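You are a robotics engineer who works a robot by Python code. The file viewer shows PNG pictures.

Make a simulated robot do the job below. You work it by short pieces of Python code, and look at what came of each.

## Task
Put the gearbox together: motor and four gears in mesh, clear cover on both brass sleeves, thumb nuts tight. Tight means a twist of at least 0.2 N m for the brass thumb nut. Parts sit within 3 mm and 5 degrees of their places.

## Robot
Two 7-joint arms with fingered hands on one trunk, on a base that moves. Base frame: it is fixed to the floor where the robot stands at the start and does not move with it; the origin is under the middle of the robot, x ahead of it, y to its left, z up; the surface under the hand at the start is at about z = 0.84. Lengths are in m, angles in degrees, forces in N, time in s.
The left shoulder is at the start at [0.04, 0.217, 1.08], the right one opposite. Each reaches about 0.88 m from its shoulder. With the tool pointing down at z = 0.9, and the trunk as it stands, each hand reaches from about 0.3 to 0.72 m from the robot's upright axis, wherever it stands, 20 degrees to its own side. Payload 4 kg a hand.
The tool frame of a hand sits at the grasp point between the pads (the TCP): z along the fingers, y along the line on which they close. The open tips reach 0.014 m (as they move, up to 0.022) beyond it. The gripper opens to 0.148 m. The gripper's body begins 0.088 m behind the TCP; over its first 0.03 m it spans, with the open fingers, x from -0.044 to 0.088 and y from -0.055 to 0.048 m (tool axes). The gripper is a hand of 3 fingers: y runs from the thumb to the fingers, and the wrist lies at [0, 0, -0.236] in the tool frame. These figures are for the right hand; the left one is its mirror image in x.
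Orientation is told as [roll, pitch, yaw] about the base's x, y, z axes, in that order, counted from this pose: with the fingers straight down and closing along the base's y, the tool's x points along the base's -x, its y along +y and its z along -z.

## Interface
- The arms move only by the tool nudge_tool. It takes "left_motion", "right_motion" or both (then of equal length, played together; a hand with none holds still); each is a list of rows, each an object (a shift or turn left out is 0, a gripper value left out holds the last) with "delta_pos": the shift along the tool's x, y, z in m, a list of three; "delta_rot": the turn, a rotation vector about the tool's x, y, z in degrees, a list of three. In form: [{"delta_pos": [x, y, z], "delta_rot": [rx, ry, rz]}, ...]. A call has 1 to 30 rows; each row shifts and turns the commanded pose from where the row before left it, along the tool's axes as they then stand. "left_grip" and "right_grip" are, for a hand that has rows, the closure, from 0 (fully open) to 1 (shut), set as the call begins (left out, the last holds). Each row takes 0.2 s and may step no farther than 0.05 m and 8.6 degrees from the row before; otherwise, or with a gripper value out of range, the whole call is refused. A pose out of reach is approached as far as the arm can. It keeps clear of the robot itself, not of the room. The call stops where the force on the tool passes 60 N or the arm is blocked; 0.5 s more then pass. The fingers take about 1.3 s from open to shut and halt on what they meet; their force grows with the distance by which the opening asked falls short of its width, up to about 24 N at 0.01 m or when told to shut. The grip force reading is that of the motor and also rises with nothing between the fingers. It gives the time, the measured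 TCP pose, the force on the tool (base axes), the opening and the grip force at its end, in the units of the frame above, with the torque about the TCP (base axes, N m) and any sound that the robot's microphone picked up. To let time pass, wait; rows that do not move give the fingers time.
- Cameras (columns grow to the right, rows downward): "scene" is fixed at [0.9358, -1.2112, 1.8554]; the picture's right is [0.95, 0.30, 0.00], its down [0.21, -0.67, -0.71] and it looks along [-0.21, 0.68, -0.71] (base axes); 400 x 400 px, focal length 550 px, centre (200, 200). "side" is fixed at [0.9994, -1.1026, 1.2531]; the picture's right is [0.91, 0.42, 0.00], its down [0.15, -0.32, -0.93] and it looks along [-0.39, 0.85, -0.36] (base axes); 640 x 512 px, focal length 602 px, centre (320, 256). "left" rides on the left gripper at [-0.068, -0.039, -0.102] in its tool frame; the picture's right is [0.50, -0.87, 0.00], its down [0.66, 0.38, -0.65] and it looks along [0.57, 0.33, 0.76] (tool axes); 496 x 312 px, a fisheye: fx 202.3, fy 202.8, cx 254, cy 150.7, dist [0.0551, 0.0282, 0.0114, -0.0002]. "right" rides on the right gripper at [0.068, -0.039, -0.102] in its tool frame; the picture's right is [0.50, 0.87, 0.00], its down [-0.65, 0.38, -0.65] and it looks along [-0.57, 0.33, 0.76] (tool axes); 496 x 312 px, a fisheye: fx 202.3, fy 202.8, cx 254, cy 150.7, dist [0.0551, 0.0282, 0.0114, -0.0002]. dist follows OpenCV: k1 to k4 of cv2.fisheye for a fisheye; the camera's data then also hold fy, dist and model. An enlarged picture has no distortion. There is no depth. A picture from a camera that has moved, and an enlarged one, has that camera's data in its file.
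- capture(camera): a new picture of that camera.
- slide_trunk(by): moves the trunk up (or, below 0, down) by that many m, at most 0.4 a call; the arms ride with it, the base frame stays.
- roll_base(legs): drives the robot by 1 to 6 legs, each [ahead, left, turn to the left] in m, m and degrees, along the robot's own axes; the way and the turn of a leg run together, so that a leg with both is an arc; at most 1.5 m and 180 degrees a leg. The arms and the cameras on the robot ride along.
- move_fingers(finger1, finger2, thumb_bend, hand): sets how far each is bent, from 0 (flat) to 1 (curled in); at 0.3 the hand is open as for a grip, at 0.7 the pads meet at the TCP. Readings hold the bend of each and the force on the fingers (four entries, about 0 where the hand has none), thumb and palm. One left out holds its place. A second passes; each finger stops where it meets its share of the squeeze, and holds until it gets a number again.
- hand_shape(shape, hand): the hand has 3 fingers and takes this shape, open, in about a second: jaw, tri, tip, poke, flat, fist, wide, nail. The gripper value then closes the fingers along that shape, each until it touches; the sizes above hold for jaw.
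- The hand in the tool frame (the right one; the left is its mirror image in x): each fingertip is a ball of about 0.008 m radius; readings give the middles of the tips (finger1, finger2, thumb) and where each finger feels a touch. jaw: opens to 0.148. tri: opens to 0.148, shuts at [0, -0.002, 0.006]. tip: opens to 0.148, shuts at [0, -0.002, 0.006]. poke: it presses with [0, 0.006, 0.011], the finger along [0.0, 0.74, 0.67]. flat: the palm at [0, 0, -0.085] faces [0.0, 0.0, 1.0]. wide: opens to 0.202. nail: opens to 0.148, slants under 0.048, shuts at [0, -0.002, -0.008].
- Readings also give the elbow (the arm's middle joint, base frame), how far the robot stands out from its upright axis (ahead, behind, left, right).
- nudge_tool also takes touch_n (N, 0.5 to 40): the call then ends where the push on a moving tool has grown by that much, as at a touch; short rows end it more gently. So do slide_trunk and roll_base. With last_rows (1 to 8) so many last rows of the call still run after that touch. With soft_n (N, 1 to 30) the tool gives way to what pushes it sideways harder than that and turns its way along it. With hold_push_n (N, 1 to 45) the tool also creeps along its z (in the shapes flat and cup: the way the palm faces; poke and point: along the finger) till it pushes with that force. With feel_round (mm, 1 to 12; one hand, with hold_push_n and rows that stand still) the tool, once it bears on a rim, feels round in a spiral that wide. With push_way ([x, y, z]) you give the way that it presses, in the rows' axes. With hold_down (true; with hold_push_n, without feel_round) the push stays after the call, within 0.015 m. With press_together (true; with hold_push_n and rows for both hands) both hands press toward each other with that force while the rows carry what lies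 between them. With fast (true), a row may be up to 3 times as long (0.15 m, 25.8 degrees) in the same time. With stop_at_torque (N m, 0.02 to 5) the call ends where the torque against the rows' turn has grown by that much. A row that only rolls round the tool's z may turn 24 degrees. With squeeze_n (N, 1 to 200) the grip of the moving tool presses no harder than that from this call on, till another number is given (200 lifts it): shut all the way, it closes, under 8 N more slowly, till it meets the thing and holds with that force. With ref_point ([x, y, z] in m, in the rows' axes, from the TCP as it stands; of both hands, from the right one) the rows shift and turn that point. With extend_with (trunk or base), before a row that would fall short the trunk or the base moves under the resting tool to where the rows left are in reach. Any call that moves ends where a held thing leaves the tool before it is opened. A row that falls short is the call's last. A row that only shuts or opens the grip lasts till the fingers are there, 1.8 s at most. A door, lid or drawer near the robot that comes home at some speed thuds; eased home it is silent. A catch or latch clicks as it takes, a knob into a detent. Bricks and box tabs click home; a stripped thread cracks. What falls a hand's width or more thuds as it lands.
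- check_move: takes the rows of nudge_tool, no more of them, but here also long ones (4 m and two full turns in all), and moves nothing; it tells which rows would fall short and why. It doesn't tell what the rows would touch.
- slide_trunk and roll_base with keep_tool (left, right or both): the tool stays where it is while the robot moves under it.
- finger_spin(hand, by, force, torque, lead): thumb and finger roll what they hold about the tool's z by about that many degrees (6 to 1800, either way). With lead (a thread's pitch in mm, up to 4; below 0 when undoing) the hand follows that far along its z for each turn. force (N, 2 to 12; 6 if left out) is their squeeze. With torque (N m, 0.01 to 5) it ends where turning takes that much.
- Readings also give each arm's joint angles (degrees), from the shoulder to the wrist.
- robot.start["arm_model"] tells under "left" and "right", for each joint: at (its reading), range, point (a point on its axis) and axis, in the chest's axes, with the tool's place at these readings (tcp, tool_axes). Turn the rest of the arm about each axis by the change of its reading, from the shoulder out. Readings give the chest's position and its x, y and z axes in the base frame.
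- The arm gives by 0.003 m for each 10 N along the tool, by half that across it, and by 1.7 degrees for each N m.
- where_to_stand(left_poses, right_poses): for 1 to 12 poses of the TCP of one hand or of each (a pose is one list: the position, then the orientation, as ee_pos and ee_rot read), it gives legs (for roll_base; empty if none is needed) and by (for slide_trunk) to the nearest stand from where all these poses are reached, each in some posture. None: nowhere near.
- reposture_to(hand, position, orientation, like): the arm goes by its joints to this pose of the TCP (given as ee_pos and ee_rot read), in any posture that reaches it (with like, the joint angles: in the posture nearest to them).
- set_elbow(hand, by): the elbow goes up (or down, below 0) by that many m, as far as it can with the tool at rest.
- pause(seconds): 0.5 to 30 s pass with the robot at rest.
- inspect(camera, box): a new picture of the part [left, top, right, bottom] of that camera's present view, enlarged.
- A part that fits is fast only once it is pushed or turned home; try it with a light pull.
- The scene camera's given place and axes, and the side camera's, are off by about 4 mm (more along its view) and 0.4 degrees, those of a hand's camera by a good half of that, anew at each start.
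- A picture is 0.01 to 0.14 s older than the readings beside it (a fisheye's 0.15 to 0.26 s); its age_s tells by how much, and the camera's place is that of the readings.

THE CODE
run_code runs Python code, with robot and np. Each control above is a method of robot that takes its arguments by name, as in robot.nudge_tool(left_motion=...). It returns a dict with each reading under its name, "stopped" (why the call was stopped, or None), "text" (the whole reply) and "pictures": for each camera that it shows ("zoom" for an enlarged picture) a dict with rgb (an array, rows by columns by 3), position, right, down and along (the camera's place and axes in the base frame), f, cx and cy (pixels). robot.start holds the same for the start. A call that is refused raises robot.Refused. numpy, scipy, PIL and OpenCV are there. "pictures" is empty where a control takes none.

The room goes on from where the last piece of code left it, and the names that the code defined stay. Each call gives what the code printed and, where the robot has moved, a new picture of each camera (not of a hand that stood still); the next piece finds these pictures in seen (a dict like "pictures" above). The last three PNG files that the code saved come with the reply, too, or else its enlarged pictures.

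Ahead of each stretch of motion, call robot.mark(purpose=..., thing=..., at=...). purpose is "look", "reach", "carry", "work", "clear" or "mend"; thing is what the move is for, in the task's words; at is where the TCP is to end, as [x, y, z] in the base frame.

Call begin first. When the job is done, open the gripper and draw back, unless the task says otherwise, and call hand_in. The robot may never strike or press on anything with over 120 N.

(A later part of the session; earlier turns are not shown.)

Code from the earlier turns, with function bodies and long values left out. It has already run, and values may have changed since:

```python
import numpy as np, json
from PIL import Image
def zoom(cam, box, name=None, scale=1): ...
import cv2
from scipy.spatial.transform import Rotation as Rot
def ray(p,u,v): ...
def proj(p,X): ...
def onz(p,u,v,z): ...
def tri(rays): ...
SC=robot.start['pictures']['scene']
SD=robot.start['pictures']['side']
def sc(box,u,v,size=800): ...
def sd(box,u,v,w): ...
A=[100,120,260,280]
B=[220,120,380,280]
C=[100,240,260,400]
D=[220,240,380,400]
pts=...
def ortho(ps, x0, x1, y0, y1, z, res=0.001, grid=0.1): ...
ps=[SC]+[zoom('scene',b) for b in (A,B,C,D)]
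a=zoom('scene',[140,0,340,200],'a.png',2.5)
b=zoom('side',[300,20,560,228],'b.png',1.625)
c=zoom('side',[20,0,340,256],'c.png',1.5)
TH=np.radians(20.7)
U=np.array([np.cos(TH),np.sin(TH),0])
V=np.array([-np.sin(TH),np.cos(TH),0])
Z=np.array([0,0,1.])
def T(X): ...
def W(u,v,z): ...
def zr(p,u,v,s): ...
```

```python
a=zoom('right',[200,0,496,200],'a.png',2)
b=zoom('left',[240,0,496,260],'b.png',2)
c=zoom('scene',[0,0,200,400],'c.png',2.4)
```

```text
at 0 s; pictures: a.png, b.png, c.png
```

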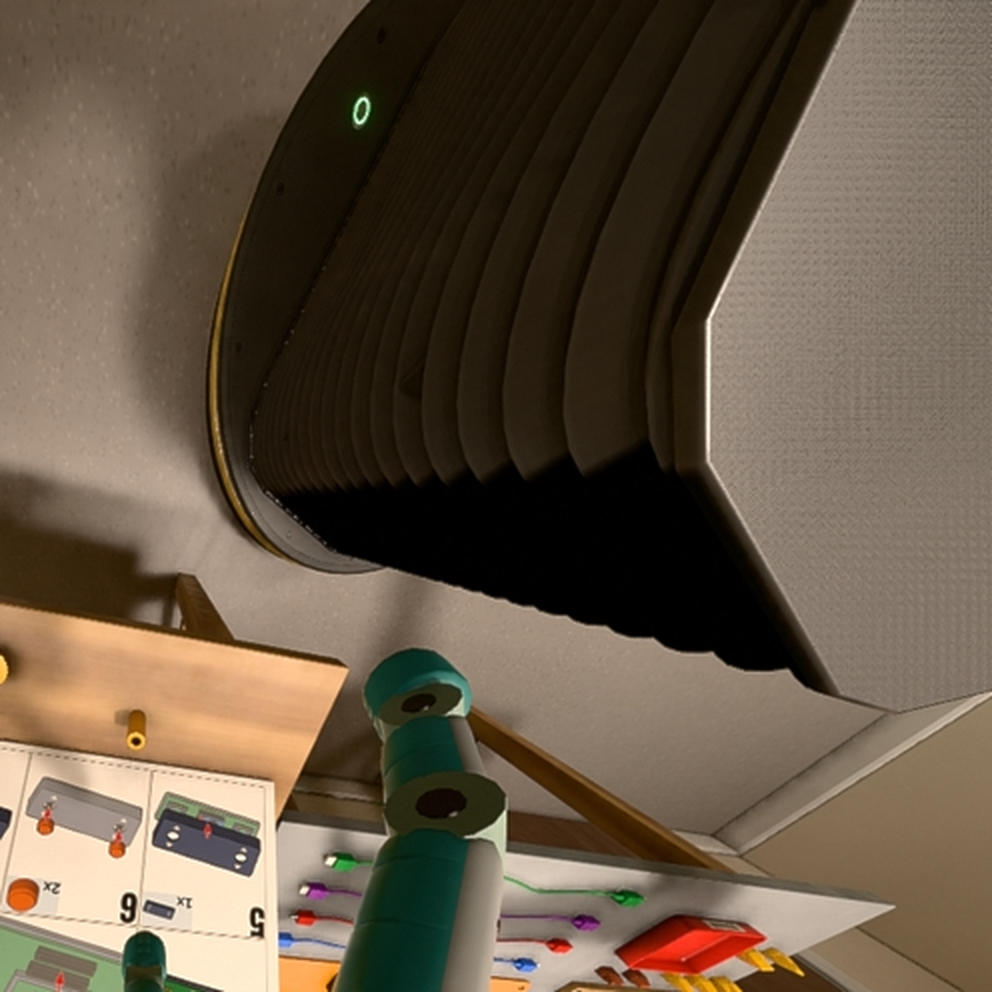

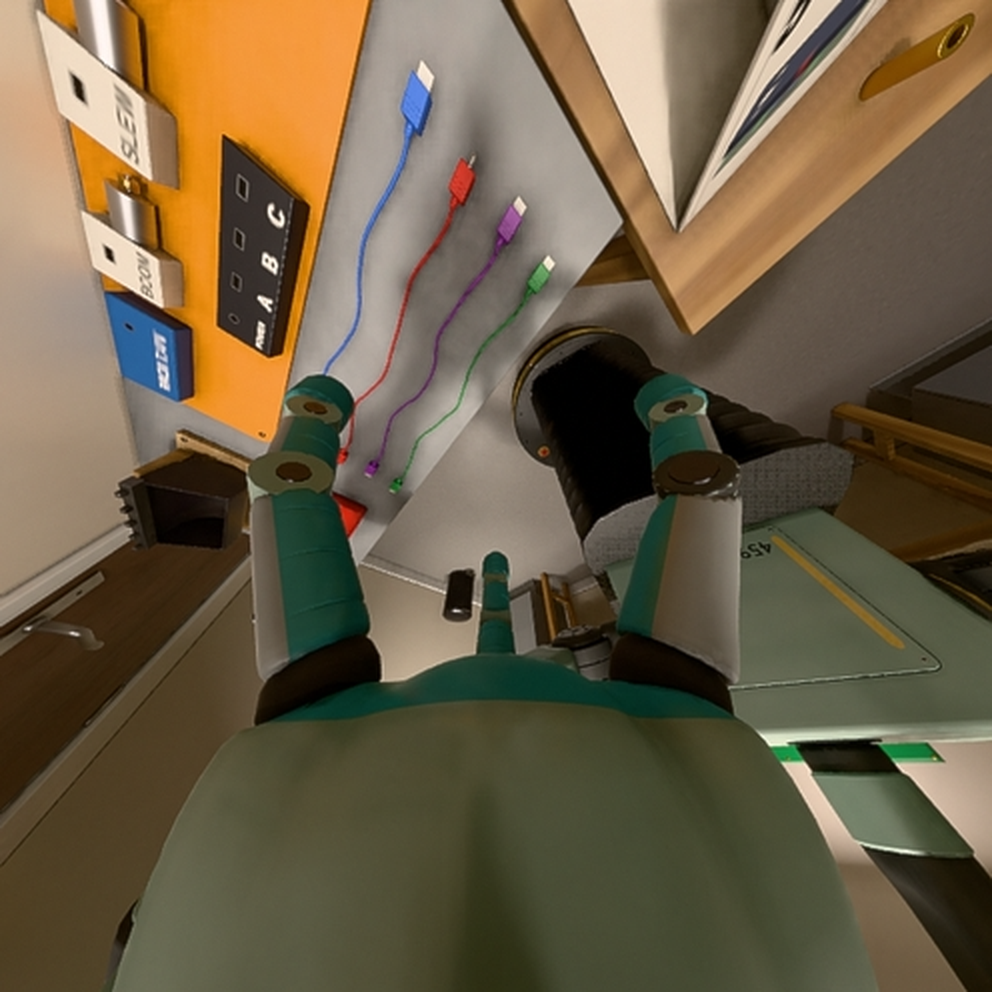

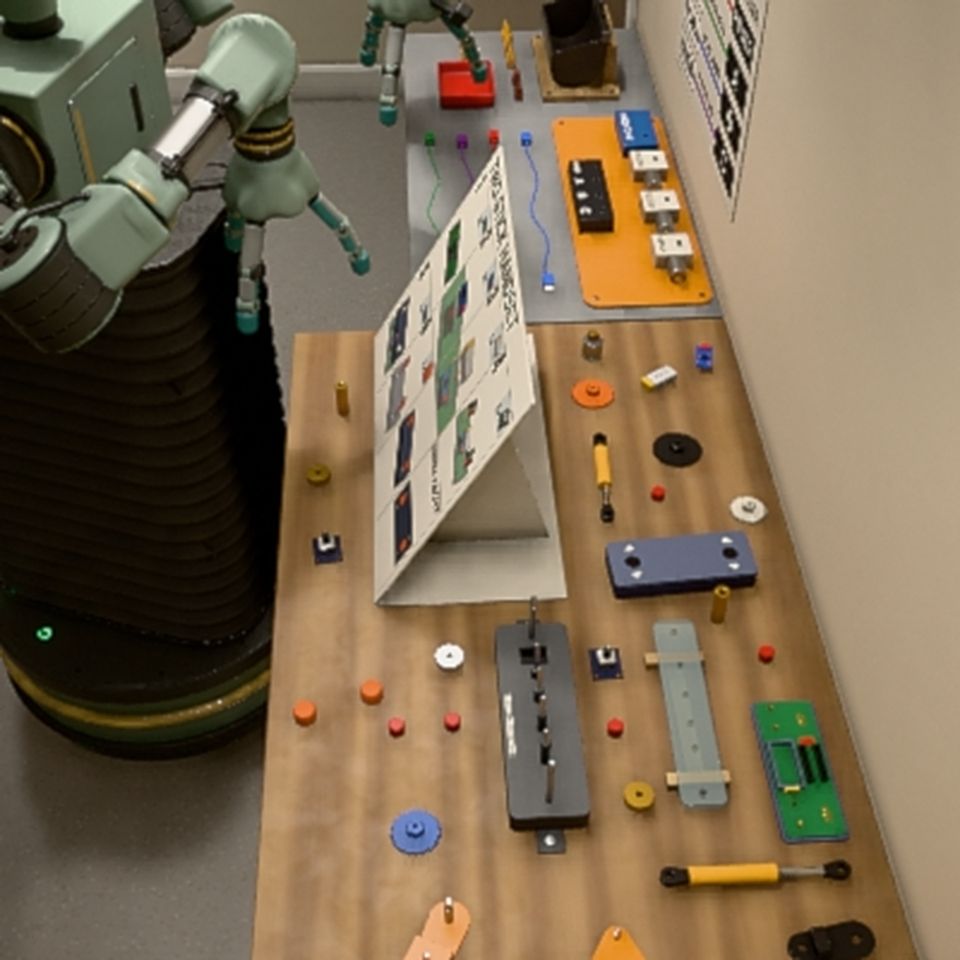

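```python
BX=[20,0,340,256]
for z in (0.93,0.95,0.97):
    print('z',z)
    print([onz(a,u/2,v/2,z)[:2] for u,v in [(850,0),(708,318),(708,460),(835,695),(900,708)]])
    o=[]
    for u,v in [(20,497),(370,548),(490,545),(645,480),(625,463)]:
        oo,d=sd(BX,u,v,960); o.append((oo+d*(z-oo[2])/d[2])[:2])
    print(o)
print('leg',T(onz(a,186/2,575/2,0)),T(onz(a,470/2,705/2,0)),'corner',T(onz(a,348/2,665/2,0.836)),T(onz(b,692/2,332/2,0.836)))
def tile(ps,cols,name,s=1,labels=None):
    ims=[cv2.resize(p['rgb'] if isinstance(p,dict) else p,None,fx=s,fy=s,interpolation=cv2.INTER_CUBIC) for p in ps]
    h=max(i.shape[0] for i in ims); w=max(i.shape[1] for i in ims)
    rows=(len(ims)+cols-1)//cols
    out=np.zeros((rows*h,cols*w,3),np.uint8)
    for k,i in enumerate(ims): out[k//cols*h:k//cols*h+i.shape[0],k%cols*w:k%cols*w+i.shape[1]]=i
    Image.fromarray(out).save(name)
def zat(cam,X,half,p=None):
    p=p or {'scene':SC,'side':SD}[cam]
    u,v=proj(p,X); h,w=p['rgb'].shape[:2]
    hx=half; hy=half*(h/w if cam=='side' else 1)
    u=np.clip(u,hx,w-hx); v=np.clip(v,hy,h-hy)
    return zoom(cam,[int(round(u-hx)),int(round(v-hy)),int(round(u-hx))+int(2*hx),int(round(v-hy))+int(2*hy)])
P0={k:tri(v)[0] for k,v in pts.items()}
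zs={k:zat('side',P0[k],30) for k in ['motor top','orange','black','white','blue','nut2']}
print({k:(p['f'],p['cx'],p['cy'],p['rgb'].shape) for k,p in zs.items()})
tile([zs[k] for k in ['motor top','orange','black','white']],2,'a.png')
tile([zs[k] for k in ['blue','nut2']]+[zat('side',P0['sleeve2top']-[0,0,0.02],30),zat('side',[0.477,-0.160,1.045],30)],2,'b.png')
```

```text
z 0.93
[array([ 0.1653, -0.1364]), array([ 0.2029, -0.1032]), array([ 0.2165, -0.0587]), array([0.2186, 0.1209]), array([0.2026, 0.163 ])]
[array([-0.282 , -0.0588]), array([ 0.099 , -0.0772]), array([ 0.1741, -0.0327]), array([0.1535, 0.2156]), array([0.0971, 0.2717])]
z 0.95
[array([ 0.1814, -0.1463]), array([ 0.2155, -0.1162]), array([ 0.2278, -0.0759]), array([0.2296, 0.0869]), array([0.2152, 0.125 ])]
[array([-0.2027, -0.1234]), array([ 0.1547, -0.1407]), array([ 0.2252, -0.0989]), array([0.2059, 0.134 ]), array([0.153 , 0.1866])]
z 0.97
[array([ 0.1975, -0.1561]), array([ 0.228 , -0.1291]), array([ 0.2391, -0.093 ]), array([0.2407, 0.0529]), array([0.2277, 0.0871])]
[array([-0.1234, -0.188 ]), array([ 0.2105, -0.2042]), array([ 0.2763, -0.1651]), array([0.2582, 0.0524]), array([0.2088, 0.1015])]
leg [ 0.3453 -0.2331  0.    ] [0.5219 0.6666 0.    ] corner [ 0.2957 -0.1837  0.836 ] [ 0.2996 -0.1824  0.836 ]
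{'motor top': (6421.4, -672.0, 512.0, (512, 640, 3)), 'orange': (6421.4, -650.7, 256.0, (512, 640, 3)), 'black': (6421.4, -1216.0, 21.3, (512, 640, 3)), 'white': (6421.4, -1728.0, -245.3, (512, 640, 3)), 'blue': (6421.4, 1184.0, -1728.0, (512, 640, 3)), 'nut2': (6421.4, -810.7, -1664.0, (512, 640, 3))}
at 0 s; pictures: a.png, b.png
```

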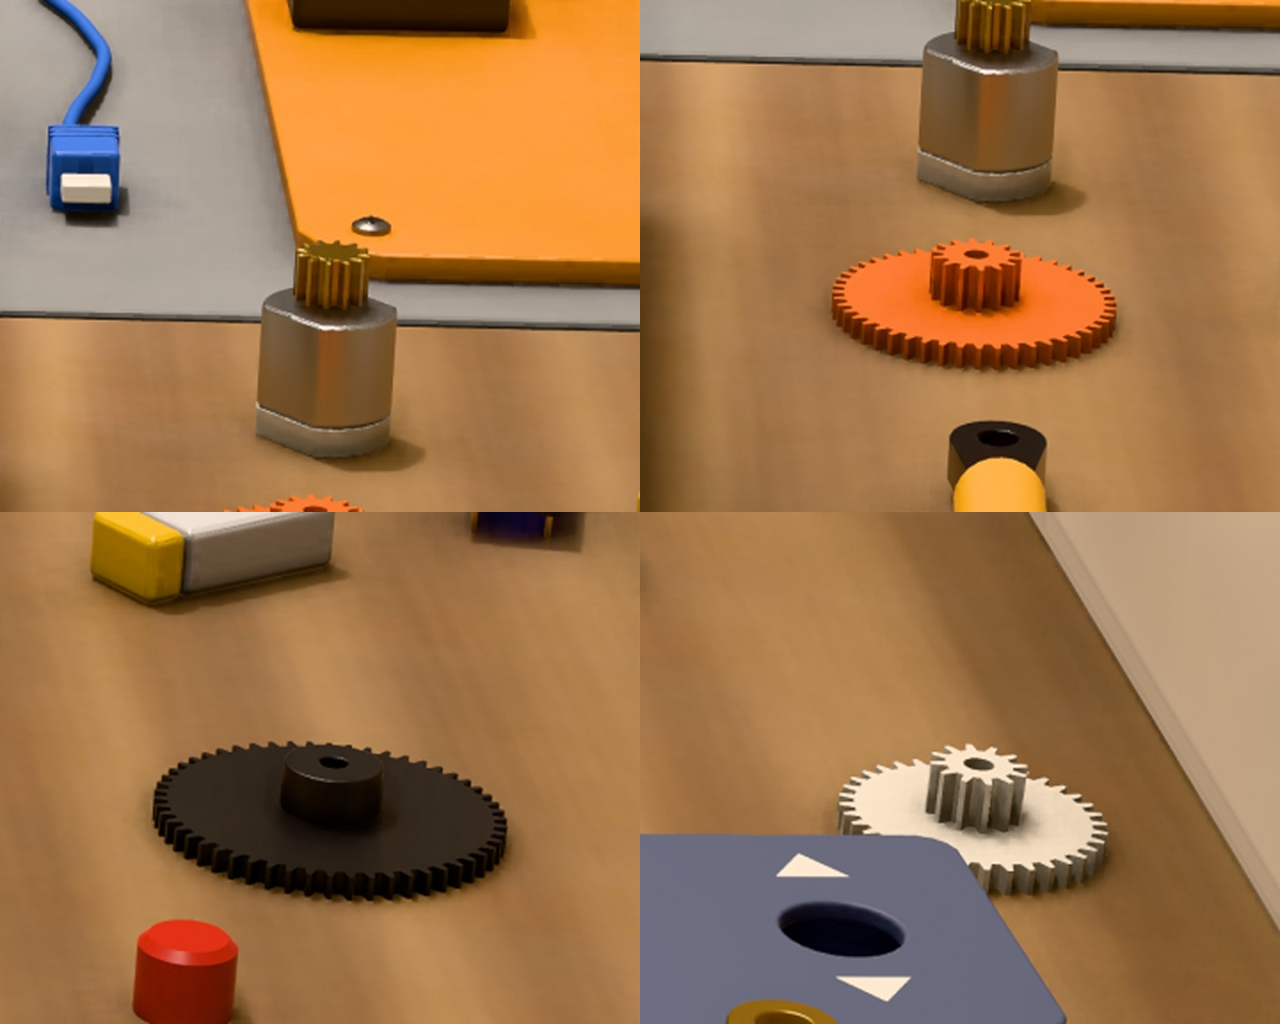

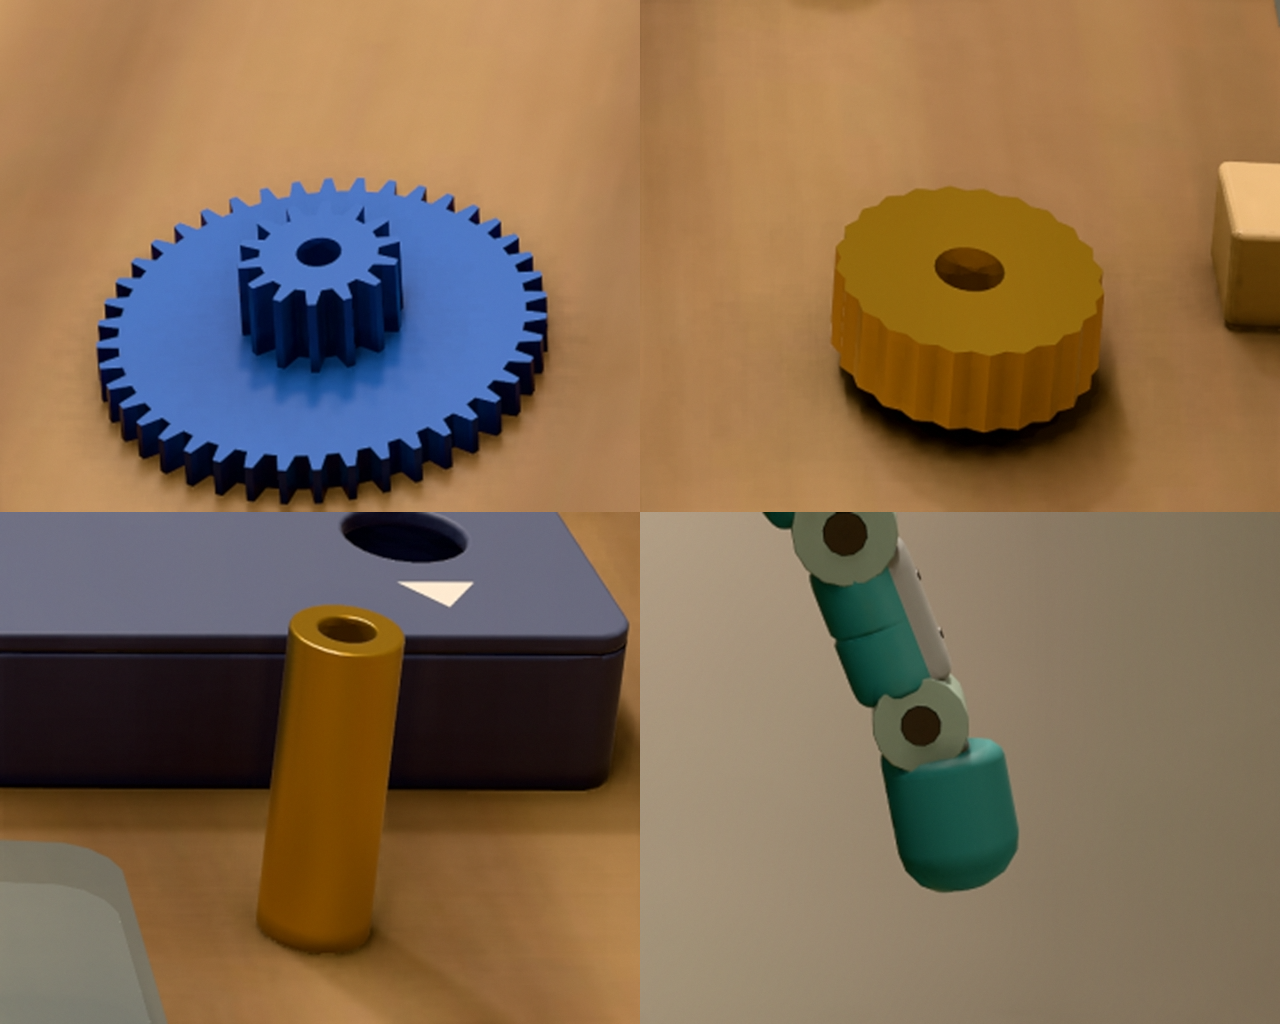

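```python
g1=zat('scene',W(0.541,-0.70,0.885),25); g2=zat('scene',W(0.541,-0.765,0.88),25); g3=zat('scene',W(0.541,-0.83,0.885),25); g4=zat('scene',P0['motor top']-[0,0,0.015],15)
tile([g1,g2,g3,g4],2,'a.png',1.5)
h1=zat('side',W(0.541,-0.69,0.89),40); h2=zat('side',W(0.541,-0.74,0.865),40); h3=zat('side',W(0.541,-0.857,0.89),45); h4=zat('side',W(0.541,-0.87,0.85),50)
tile([h1,h2,h3,h4],2,'b.png',1)
```

```text
at 0 s; pictures: a.png, b.png
```

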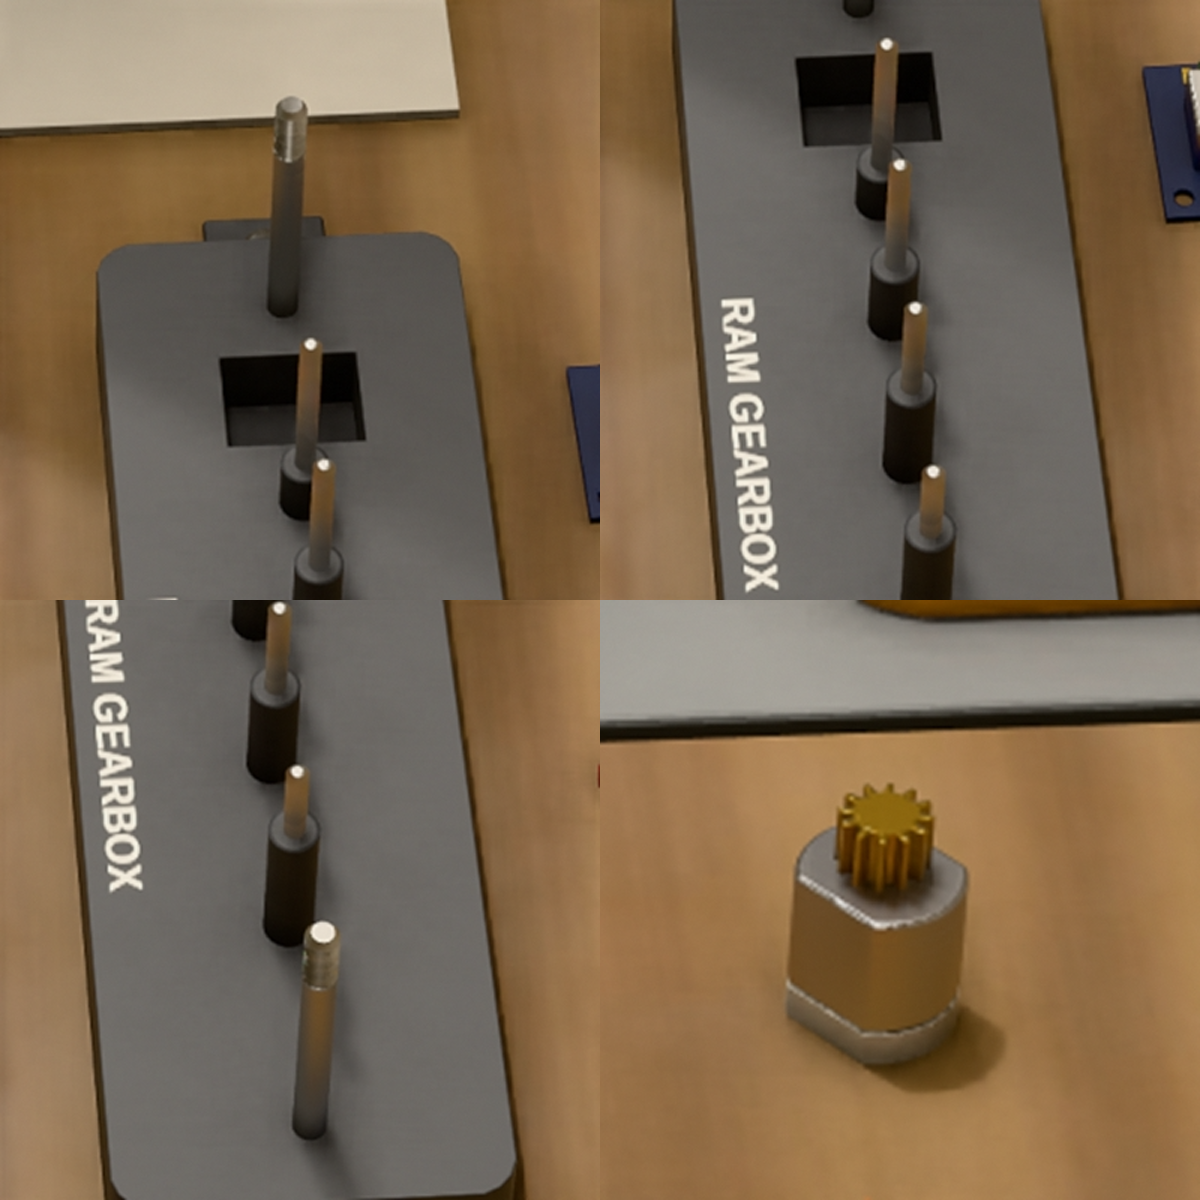

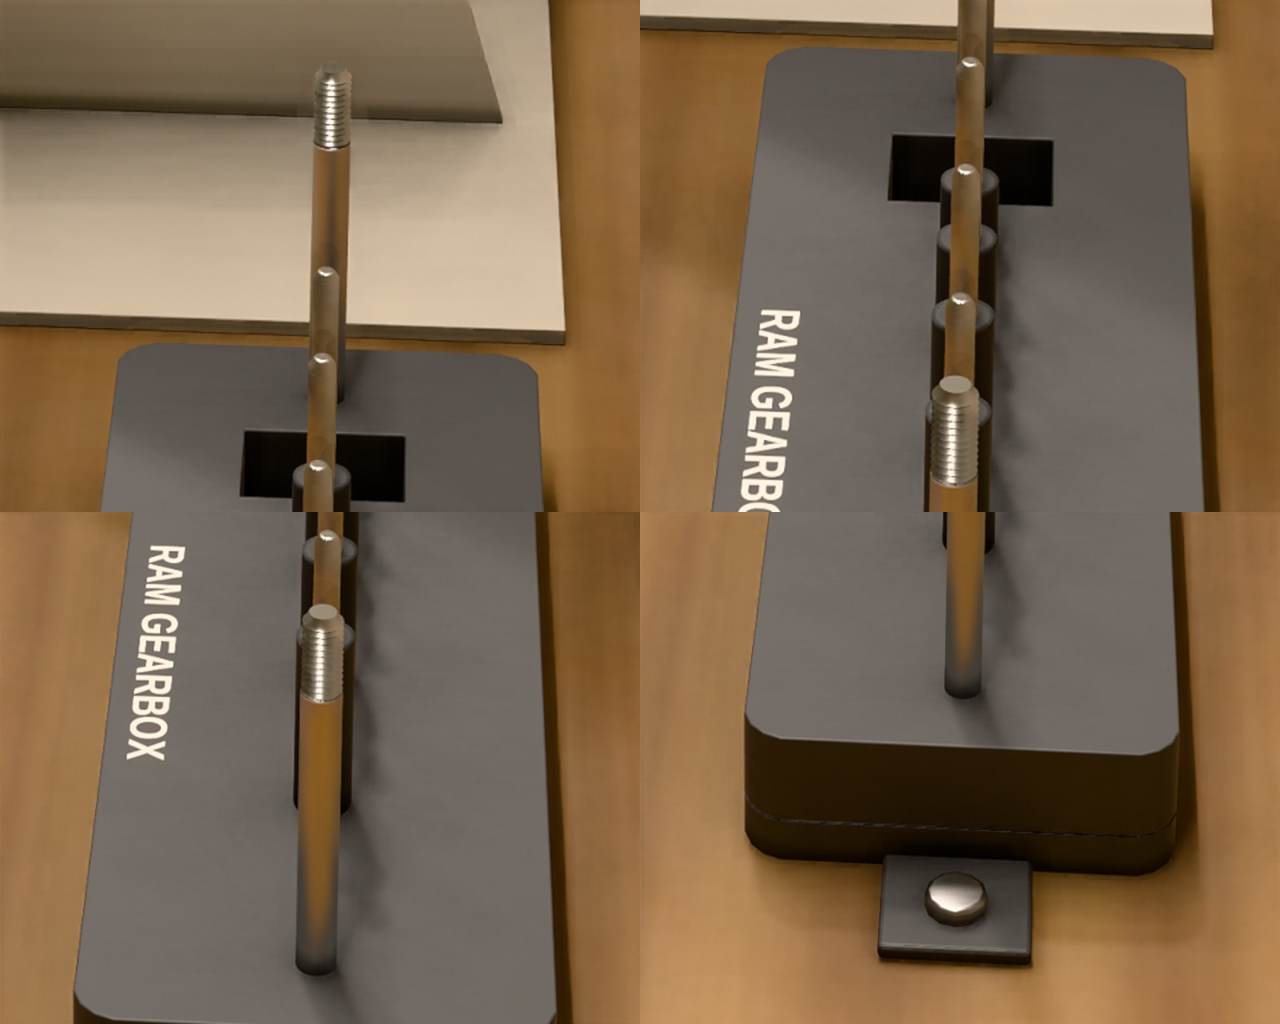

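```python
OBS=[]  # (name, camera name, picture meta, u, v)
def meta(p): return {k:v for k,v in p.items() if k!='rgb'}
def ob(name,cam,p,u,v,s=1,ox=0,oy=0): OBS.append((name,cam,meta(p),(u-ox)/s,(v-oy)/s))
ob('studF','scene',g1,291,105,1.5); ob('studF','side',h1,333,71)
ob('s1','scene',g1,311,344,1.5); ob('s1','side',h1,326,271)
ob('s2','scene',g1,323.5,465,1.5); ob('s2','side',h1,322,358)
ob('s3','scene',g2,915.5,309,1.5,600,0); ob('s3','side',h1,318,465)
ob('s4','scene',g2,933.5,471,1.5,600,0); ob('s4','side',h2,961,298,1,640,0)
ob('studN','scene',g3,322,932,1.5,0,600); ob('studN','side',h2,956,385,1,640,0)
ob('pFL','scene',g1,219,357,1.5); ob('pFL','side',h2,893,135,1,640,0)
ob('pFR','scene',g1,357,352.5,1.5); ob('pFR','side',h2,1053,141,1,640,0)
ob('pNL','scene',g1,228,446,1.5); ob('pNL','side',h2,888.5,201,1,640,0)
ob('pNR','scene',g1,366,440,1.5); ob('pNR','side',h2,1053,207.5,1,640,0)
ob('motor','scene',g4,885,815,1.5,600,600); ob('motor','side',zs['motor top'],332,251)
ob('boardB','scene',g1,459,110,1.5); ob('boardB','side',h1,565,331)
def trin(n): return tri([ray(p,u,v) for m,c,p,u,v in OBS if m==n])
for n in dict.fromkeys(o[0] for o in OBS):
    X,e=trin(n); print(n,T(X),np.round(e,4))
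def Rof(rot): return Rot.from_euler('xyz',rot,degrees=True).as_matrix()@np.diag([-1.,1,-1])
S=robot.start
tipsW={h:[np.array(S[h+'_ee_pos'])+Rof(S[h+'_ee_rot'])@np.array(t) for t in S[h+'_fingertips']] for h in ('left','right')}
ft=[]
for cam,hf in (('scene',16),('side',26)):
    for h,i in (('right',0),('right',1),('right',2),('left',0),('left',1),('left',2)):
        p=zat(cam,tipsW[h][i]+[0,0,0.01],hf); im=p['rgb'].copy()
        for dz in (0,):
            uv=proj(p,tipsW[h][i]); cv2.circle(im,tuple(int(x) for x in uv),int(0.008*p['f']/((tipsW[h][i]-p['position'])@p['along'])),(255,0,0),1)
        ft.append((cam,h,i,p,im))
tile([f[4] for f in ft[:6]],3,'a.png'); tile([f[4] for f in ft[6:]],3,'b.png',0.75)
```

```text
studF [ 0.5411 -0.6785  0.9171] [0.001 0.001]
s1 [ 0.541  -0.7252  0.9055] [0.0009 0.0009]
s2 [ 0.5409 -0.7523  0.9053] [0.0008 0.0008]
s3 [ 0.5409 -0.7837  0.9053] [0.0008 0.0008]
s4 [ 0.5409 -0.8171  0.9047] [0.0007 0.0007]
studN [ 0.5409 -0.8571  0.9165] [0.0006 0.0006]
pFL [ 0.5281 -0.6893  0.8566] [0.0009 0.0009]
pFR [ 0.5544 -0.69    0.857 ] [0.0009 0.0009]
pNL [ 0.5281 -0.7104  0.8566] [0.0009 0.0009]
pNR [ 0.5543 -0.7104  0.8565] [0.001 0.001]
motor [ 0.6527 -0.2369  0.872 ] [0.0025 0.0025]
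boardB [ 0.5831 -0.614   0.8363] [0.0013 0.0013]
at 0 s; pictures: a.png, b.png
```

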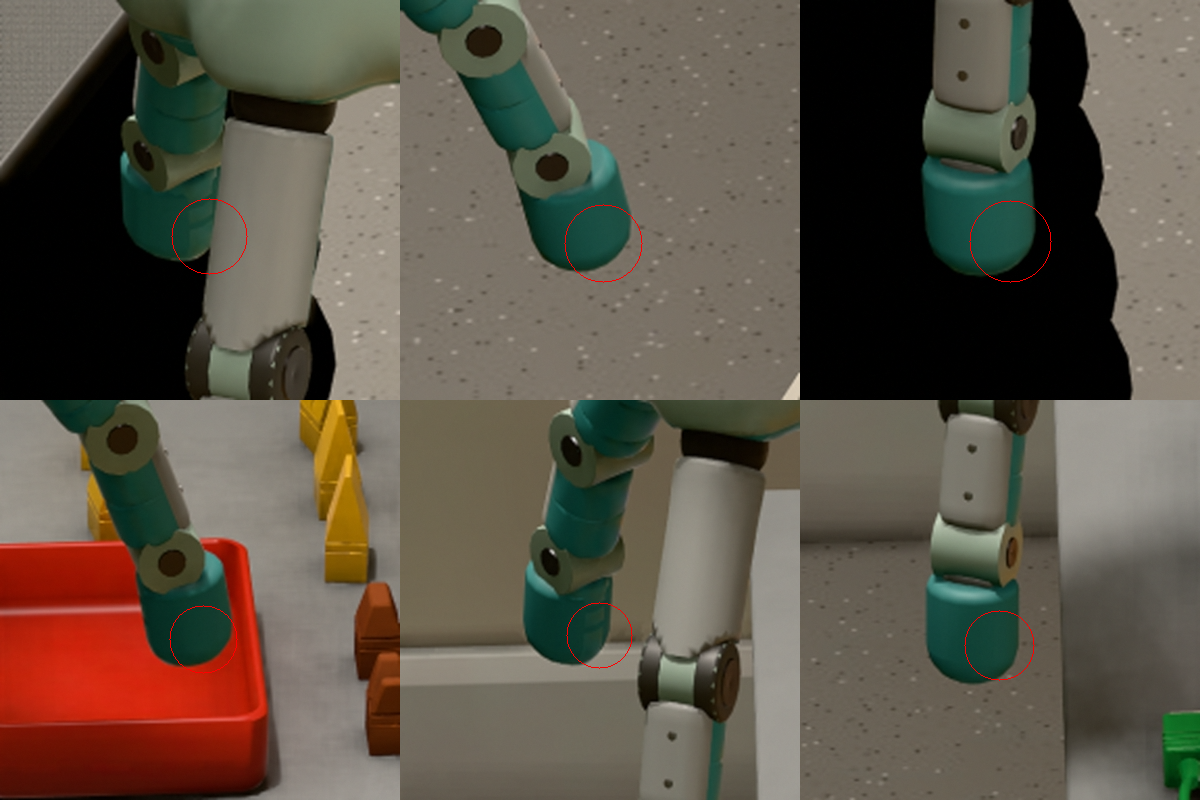

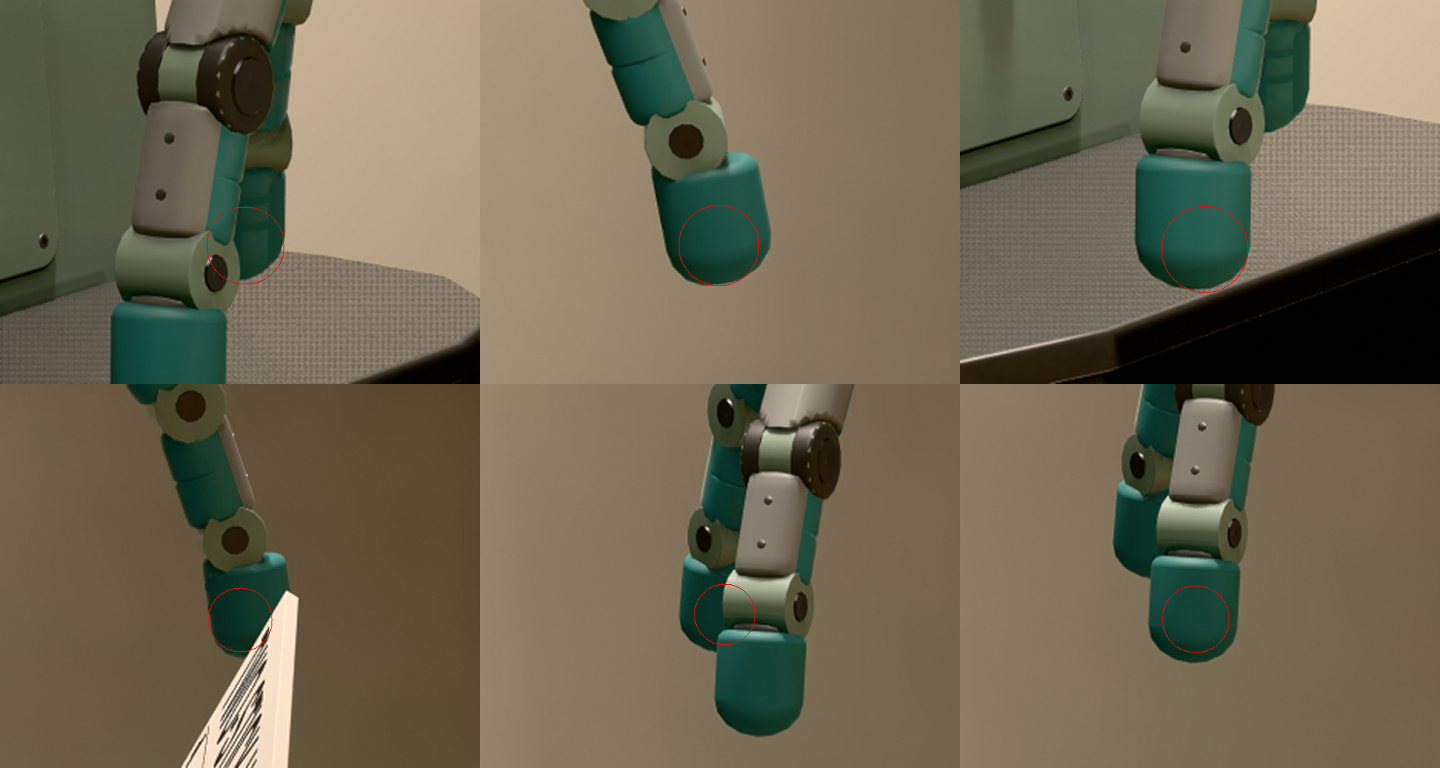

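```python
from scipy.optimize import least_squares
AM=robot.start['arm_model']
def rodr(a,t):
    K=np.array([[0,-a[2],a[1]],[a[2],0,-a[0]],[-a[1],a[0],0]]); return np.eye(3)+np.sin(t)*K+(1-np.cos(t))*K@K
class Arm:
    def __init__(s,h):
        m=AM[h]; s.q0=np.array(m['at']); s.lim=np.array(m['range']); s.p=np.array(m['point']); s.a=np.array(m['axis']); s.a/=np.linalg.norm(s.a,axis=1)[:,None]
        s.tcp=np.array(m['tcp']); s.R=np.array(m['tool_axes']).T
    def fk(s,q):
        R=np.eye(3);t=np.zeros(3);P=[];Ax=[]
        for i in range(7):
            P.append(R@s.p[i]+t);Ax.append(R@s.a[i])
            Ri=rodr(s.a[i],np.radians(q[i]-s.q0[i])); t=t+R@(s.p[i]-Ri@s.p[i]); R=R@Ri
        return R@s.tcp+t,R@s.R,np.array(P),np.array(Ax)
    def ik(s,p,Rt,q,swiv=None,it=60):
        q=np.array(q,float)
        for _ in range(it):
            x,R,P,Ax=s.fk(q)
            e=np.r_[p-x,0.3*Rot.from_matrix(Rt@R.T).as_rotvec()]
            J=np.r_[np.cross(Ax,x-P).T,0.3*Ax.T]
            if swiv is not None:
                sw=s.swivel(P); g=np.zeros(7)
                for i in range(3):
                    n=P[5]-P[1]; n/=np.linalg.norm(n)
                    dq=q.copy(); dq[i]+=0.1; g[i]=(s.swivel(s.fk(dq)[2])-sw)/0.1
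                dq=q.copy(); dq[3]+=0.1; g[3]=(s.swivel(s.fk(dq)[2])-sw)/0.1
                e=np.r_[e,0.1*np.radians(swiv-sw)]; J=np.r_[J,0.1*g[None]]
            if np.linalg.norm(e)<2e-4: break
            d=J.T@np.linalg.solve(J@J.T+1e-4*np.eye(len(e)),e)
            d*=min(1,0.3/np.abs(d).max()); q=np.clip(q+np.degrees(d),s.lim[:,0],s.lim[:,1])
        return q,np.linalg.norm(e)
    def swivel(s,P):
        # 0 = elbow out to the side, level; 90 = straight up (right arm)
        n=P[5]-P[1]; n/=np.linalg.norm(n); up=Z-n*n[2]; up/=np.linalg.norm(up); out=np.cross(n,up)
        e=P[3]-P[1]; return np.degrees(np.arctan2(e@up,e@out))
AR=Arm('right'); AL=Arm('left')
x,R,P,Ax=AR.fk(AR.q0); print(AR.swivel(P),np.linalg.norm(P[3]-P[1]),np.linalg.norm(P[5]-P[3]))
def Rz(d): return rodr(Z,np.radians(d))
# obstacles, table frame
bp=[]
for t in np.linspace(0,1,14):
    for v in np.linspace(-0.616,-0.19,22):
        bp.append([0.391+t*0.155,v,0.837+t*0.266]); bp.append([0.583-t*0.06,v,0.837+t*0.225])
bp=np.array(bp)
def segd(Pts,a,b):
    d=b-a; t=np.clip((Pts-a)@d/(d@d),0,1); return np.linalg.norm(Pts-a-t[:,None]*d,axis=1).min()
def clear(Pt):
    # Pt: joint points in table frame
    caps=[(Pt[1],Pt[3],0.065),(Pt[3],Pt[3]+0.3*(Pt[5]-Pt[3]),0.075),(Pt[3],Pt[5],0.052)]
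    return min(segd(bp,a,b)-r for a,b,r in caps), min(0.835-max(a[0],b[0])-r for a,b,r in caps[:2])
def evalpose(stand,pt,yawt,sw,q=None,Rt=None):
    ub,vb,psi,h=stand
    Rb=Rz(psi); c=np.array([ub,vb,h])
    Rt=Rz(yawt)@np.diag([-1.,1,-1]) if Rt is None else Rt
    q,e=AR.ik(Rb.T@(np.array(pt)-c),Rb.T@Rt,AR.q0 if q is None else q,sw)
    P=AR.fk(q)[2]@Rb.T+c
    return q,e,clear(P),P
TG={'motor':(0.654,-0.236,0.862),'orange':(0.646,-0.306,0.852),'black':(0.729,-0.404,0.852),'white':(0.775,-0.504,0.852),'sl2':(0.73,-0.647,0.872),'sl1':(0.354,-0.319,0.872),'nut1':(0.329,-0.431,0.85),'nut2':(0.622,-0.849,0.85),'blue':(0.424,-0.868,0.852),'pocket':(0.541,-0.70,0.875),'studN':(0.541,-0.857,0.92),'over':(0.6,-0.6,1.0)}
import time
t0=time.time()
for stand in [(0.04,-0.55,30,1.25),(0.04,-0.62,45,1.25),(0.05,-0.70,60,1.25)]:
    print('stand',stand)
    for k,pt in TG.items():
        o=[]
        for sw in (10,30,50,70):
            q,e,c,P=evalpose(stand,pt,30,sw)
            o.append('%s c%.3f m%3.0f'%('ok' if e<1e-3 else 'NO',c[0],np.min(np.minimum(q-AR.lim[:,0],AR.lim[:,1]-q))))
        print('  %-7s'%k,' | '.join(o),np.round(q))
print(time.time()-t0)
```

```text
-9.018145144297751 0.3664381666802737 0.27935550826858596
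stand (0.04, -0.55, 30, 1.25)
  motor   NO c-0.027 m  9 | NO c-0.027 m  8 | NO c-0.027 m  0 | NO c-0.011 m  0 [  82.  -14. -147.   10.  -43.   82.   84.]
  orange  ok c-0.030 m 15 | ok c-0.028 m 15 | ok c-0.026 m  5 | NO c-0.009 m  0 [  85.   -8. -147.   21.  -43.   76.   84.]
  black   NO c-0.037 m  9 | NO c-0.037 m  0 | NO c-0.037 m  0 | NO c0.280 m  0 [ -14.    3. -147.    2.  102.   16.  116.]
  white   NO c-0.011 m  9 | NO c-0.029 m  0 | NO c0.014 m  0 | NO c0.087 m  0 [  93.   29. -147.   18.   -4.  108.   33.]
  sl2     ok c0.094 m 48 | ok c0.100 m 23 | NO c0.100 m  0 | NO c0.137 m  0 [ 115.   33. -147.   78.  -43.   45.   75.]
  sl1     ok c0.032 m  8 | NO c0.080 m  0 | NO c0.116 m  0 | NO c0.136 m  0 [ 113.  -20. -147.  101.  -66.   26.  171.]
  nut1    NO c-0.000 m  0 | NO c0.056 m  0 | NO c0.105 m  0 | NO c0.169 m  0 [ 111.  -16. -147.  126. -139.   31.  172.]
  nut2    ok c0.194 m 39 | ok c0.194 m 11 | NO c0.266 m  0 | NO c0.288 m  0 [ 170.   57. -147.  144.    3.   37.  -25.]
  blue    ok c0.218 m  4 | ok c0.218 m 13 | NO c0.278 m  0 | NO c0.303 m  0 [ 170.   43. -147.  144.   40.   23.  -14.]
  pocket  ok c0.033 m 26 | ok c0.033 m  7 | NO c0.138 m  0 | NO c0.208 m  0 [ 146.   31. -147.  144. -158.   40.  172.]
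  studN   ok c0.195 m 23 | ok c0.195 m 28 | NO c0.284 m  0 | NO c0.302 m  0 [ 170.   44. -147.  144.   10.   35.  -17.]
  over    ok c0.091 m 37 | ok c0.091 m  9 | NO c0.141 m  0 | NO c0.223 m  0 [ 148.   24. -147.  123.  -50.   31.  102.]
stand (0.04, -0.62, 45, 1.25)
  motor   NO c-0.028 m  8 | NO c-0.012 m 19 | NO c-0.024 m  0 | NO c0.083 m  0 [  96.    7. -147.   21.   20.   97.   67.]
  orange  ok c-0.033 m 29 | ok c-0.022 m 26 | ok c-0.013 m  6 | NO c0.006 m  0 [  89.    4. -147.   33.  -42.   69.   94.]
  black   ok c-0.018 m 28 | ok c-0.006 m 28 | ok c0.002 m  7 | NO c0.019 m  0 [  89.   16. -147.   32.  -42.   69.   82.]
  white   ok c0.006 m 35 | ok c0.019 m 29 | ok c0.029 m  7 | NO c0.052 m  0 [  92.   28. -147.   40.  -41.   64.   75.]
  sl2     ok c0.114 m 45 | ok c0.117 m 19 | NO c0.120 m  0 | NO c0.303 m  0 [ 170.   40. -147.  144. -130.  -28.  168.]
  sl1     ok c0.025 m  4 | NO c0.074 m  0 | NO c0.116 m  0 | NO c0.156 m  0 [ 112.  -12. -147.   99.  -61.   27.  171.]
  nut1    NO c-0.007 m  0 | NO c0.051 m  0 | NO c0.103 m  0 | NO c0.180 m  0 [ 111.  -10. -147.  126. -138.   32.  172.]
  nut2    NO c0.194 m  0 | ok c0.194 m 40 | ok c0.194 m 40 | NO c0.266 m  0 [ 170.   63. -147.  144.  -11.   48.   -2.]
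  blue    ok c0.218 m  4 | ok c0.218 m  4 | NO c0.266 m  0 | NO c0.298 m  0 [ 170.   43. -147.  144.   39.   21.   16.]
  pocket  ok c0.032 m 18 | NO c0.031 m  0 | NO c0.288 m  0 | NO c0.253 m  0 [ 155.   25. -147.  144. -153.   53.  172.]
  studN   ok c0.195 m 18 | ok c0.195 m 18 | NO c0.267 m  0 | NO c0.293 m  0 [ 170.   47. -147.  144.    2.   44.   -1.]
  over    ok c0.091 m 31 | NO c0.103 m  0 | NO c0.247 m  0 | NO c0.313 m  0 [ 168.   21. -147.  144.  -41.   10.  105.]
stand (0.05, -0.7, 60, 1.25)
  motor   NO c-0.021 m  9 | NO c-0.040 m  8 | NO c0.020 m  2 | NO c-0.013 m  0 [  82.    7. -147.   10.  -44.   82.   92.]
  orange  ok c-0.031 m 31 | ok c-0.018 m 28 | ok c-0.009 m  7 | NO c0.011 m  0 [  90.   15. -147.   36.  -42.   67.  100.]
  black   ok c0.000 m 38 | ok c0.019 m 29 | ok c0.029 m  6 | NO c0.050 m  0 [  94.   29. -147.   44.  -41.   62.   91.]
  white   ok c0.046 m 48 | ok c0.057 m 29 | ok c0.064 m  4 | NO c0.108 m  0 [ 104.   41. -147.   58.  -41.   55.   86.]
  sl2     ok c0.126 m 43 | ok c0.127 m 10 | NO c0.242 m  0 | NO c0.274 m  0 [ 170.   57. -147.  144.   -3.   41.    1.]
  sl1     ok c0.021 m  2 | NO c0.070 m  0 | NO c0.116 m  0 | NO c0.177 m  0 [ 111.   -4. -147.   95.  -56.   30.  169.]
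  nut1    NO c-0.009 m  0 | NO c0.050 m  0 | NO c0.104 m  0 | NO c0.191 m  0 [ 111.   -4. -147.  124. -134.   32.  172.]
  nut2    ok c0.194 m 15 | ok c0.194 m 28 | ok c0.194 m 30 | NO c0.262 m  0 [ 170.   62. -147.  144.   -9.   53.   16.]
  blue    NO c0.221 m  0 | NO c0.221 m  0 | NO c0.276 m  0 | NO c0.299 m  0 [ 170.   23. -147.  144. -129.   58.  172.]
  pocket  NO c0.060 m  0 | ok c0.033 m 12 | NO c0.283 m  0 | NO c0.247 m  0 [ 151.   28. -147.  144. -151.   62.  172.]
  studN   ok c0.195 m  9 | ok c0.195 m  9 | NO c0.265 m  0 | NO c0.293 m  0 [ 170.   46. -147.  144.    7.   45.   18.]
  over    ok c0.091 m 18 | NO c0.268 m  0 | NO c0.294 m  0 | NO c0.299 m  0 [ 170.   25. -147.  144.  -10.   14.   80.]
21.11601972579956
at 0 s; pictures: none, as the robot has not moved
```

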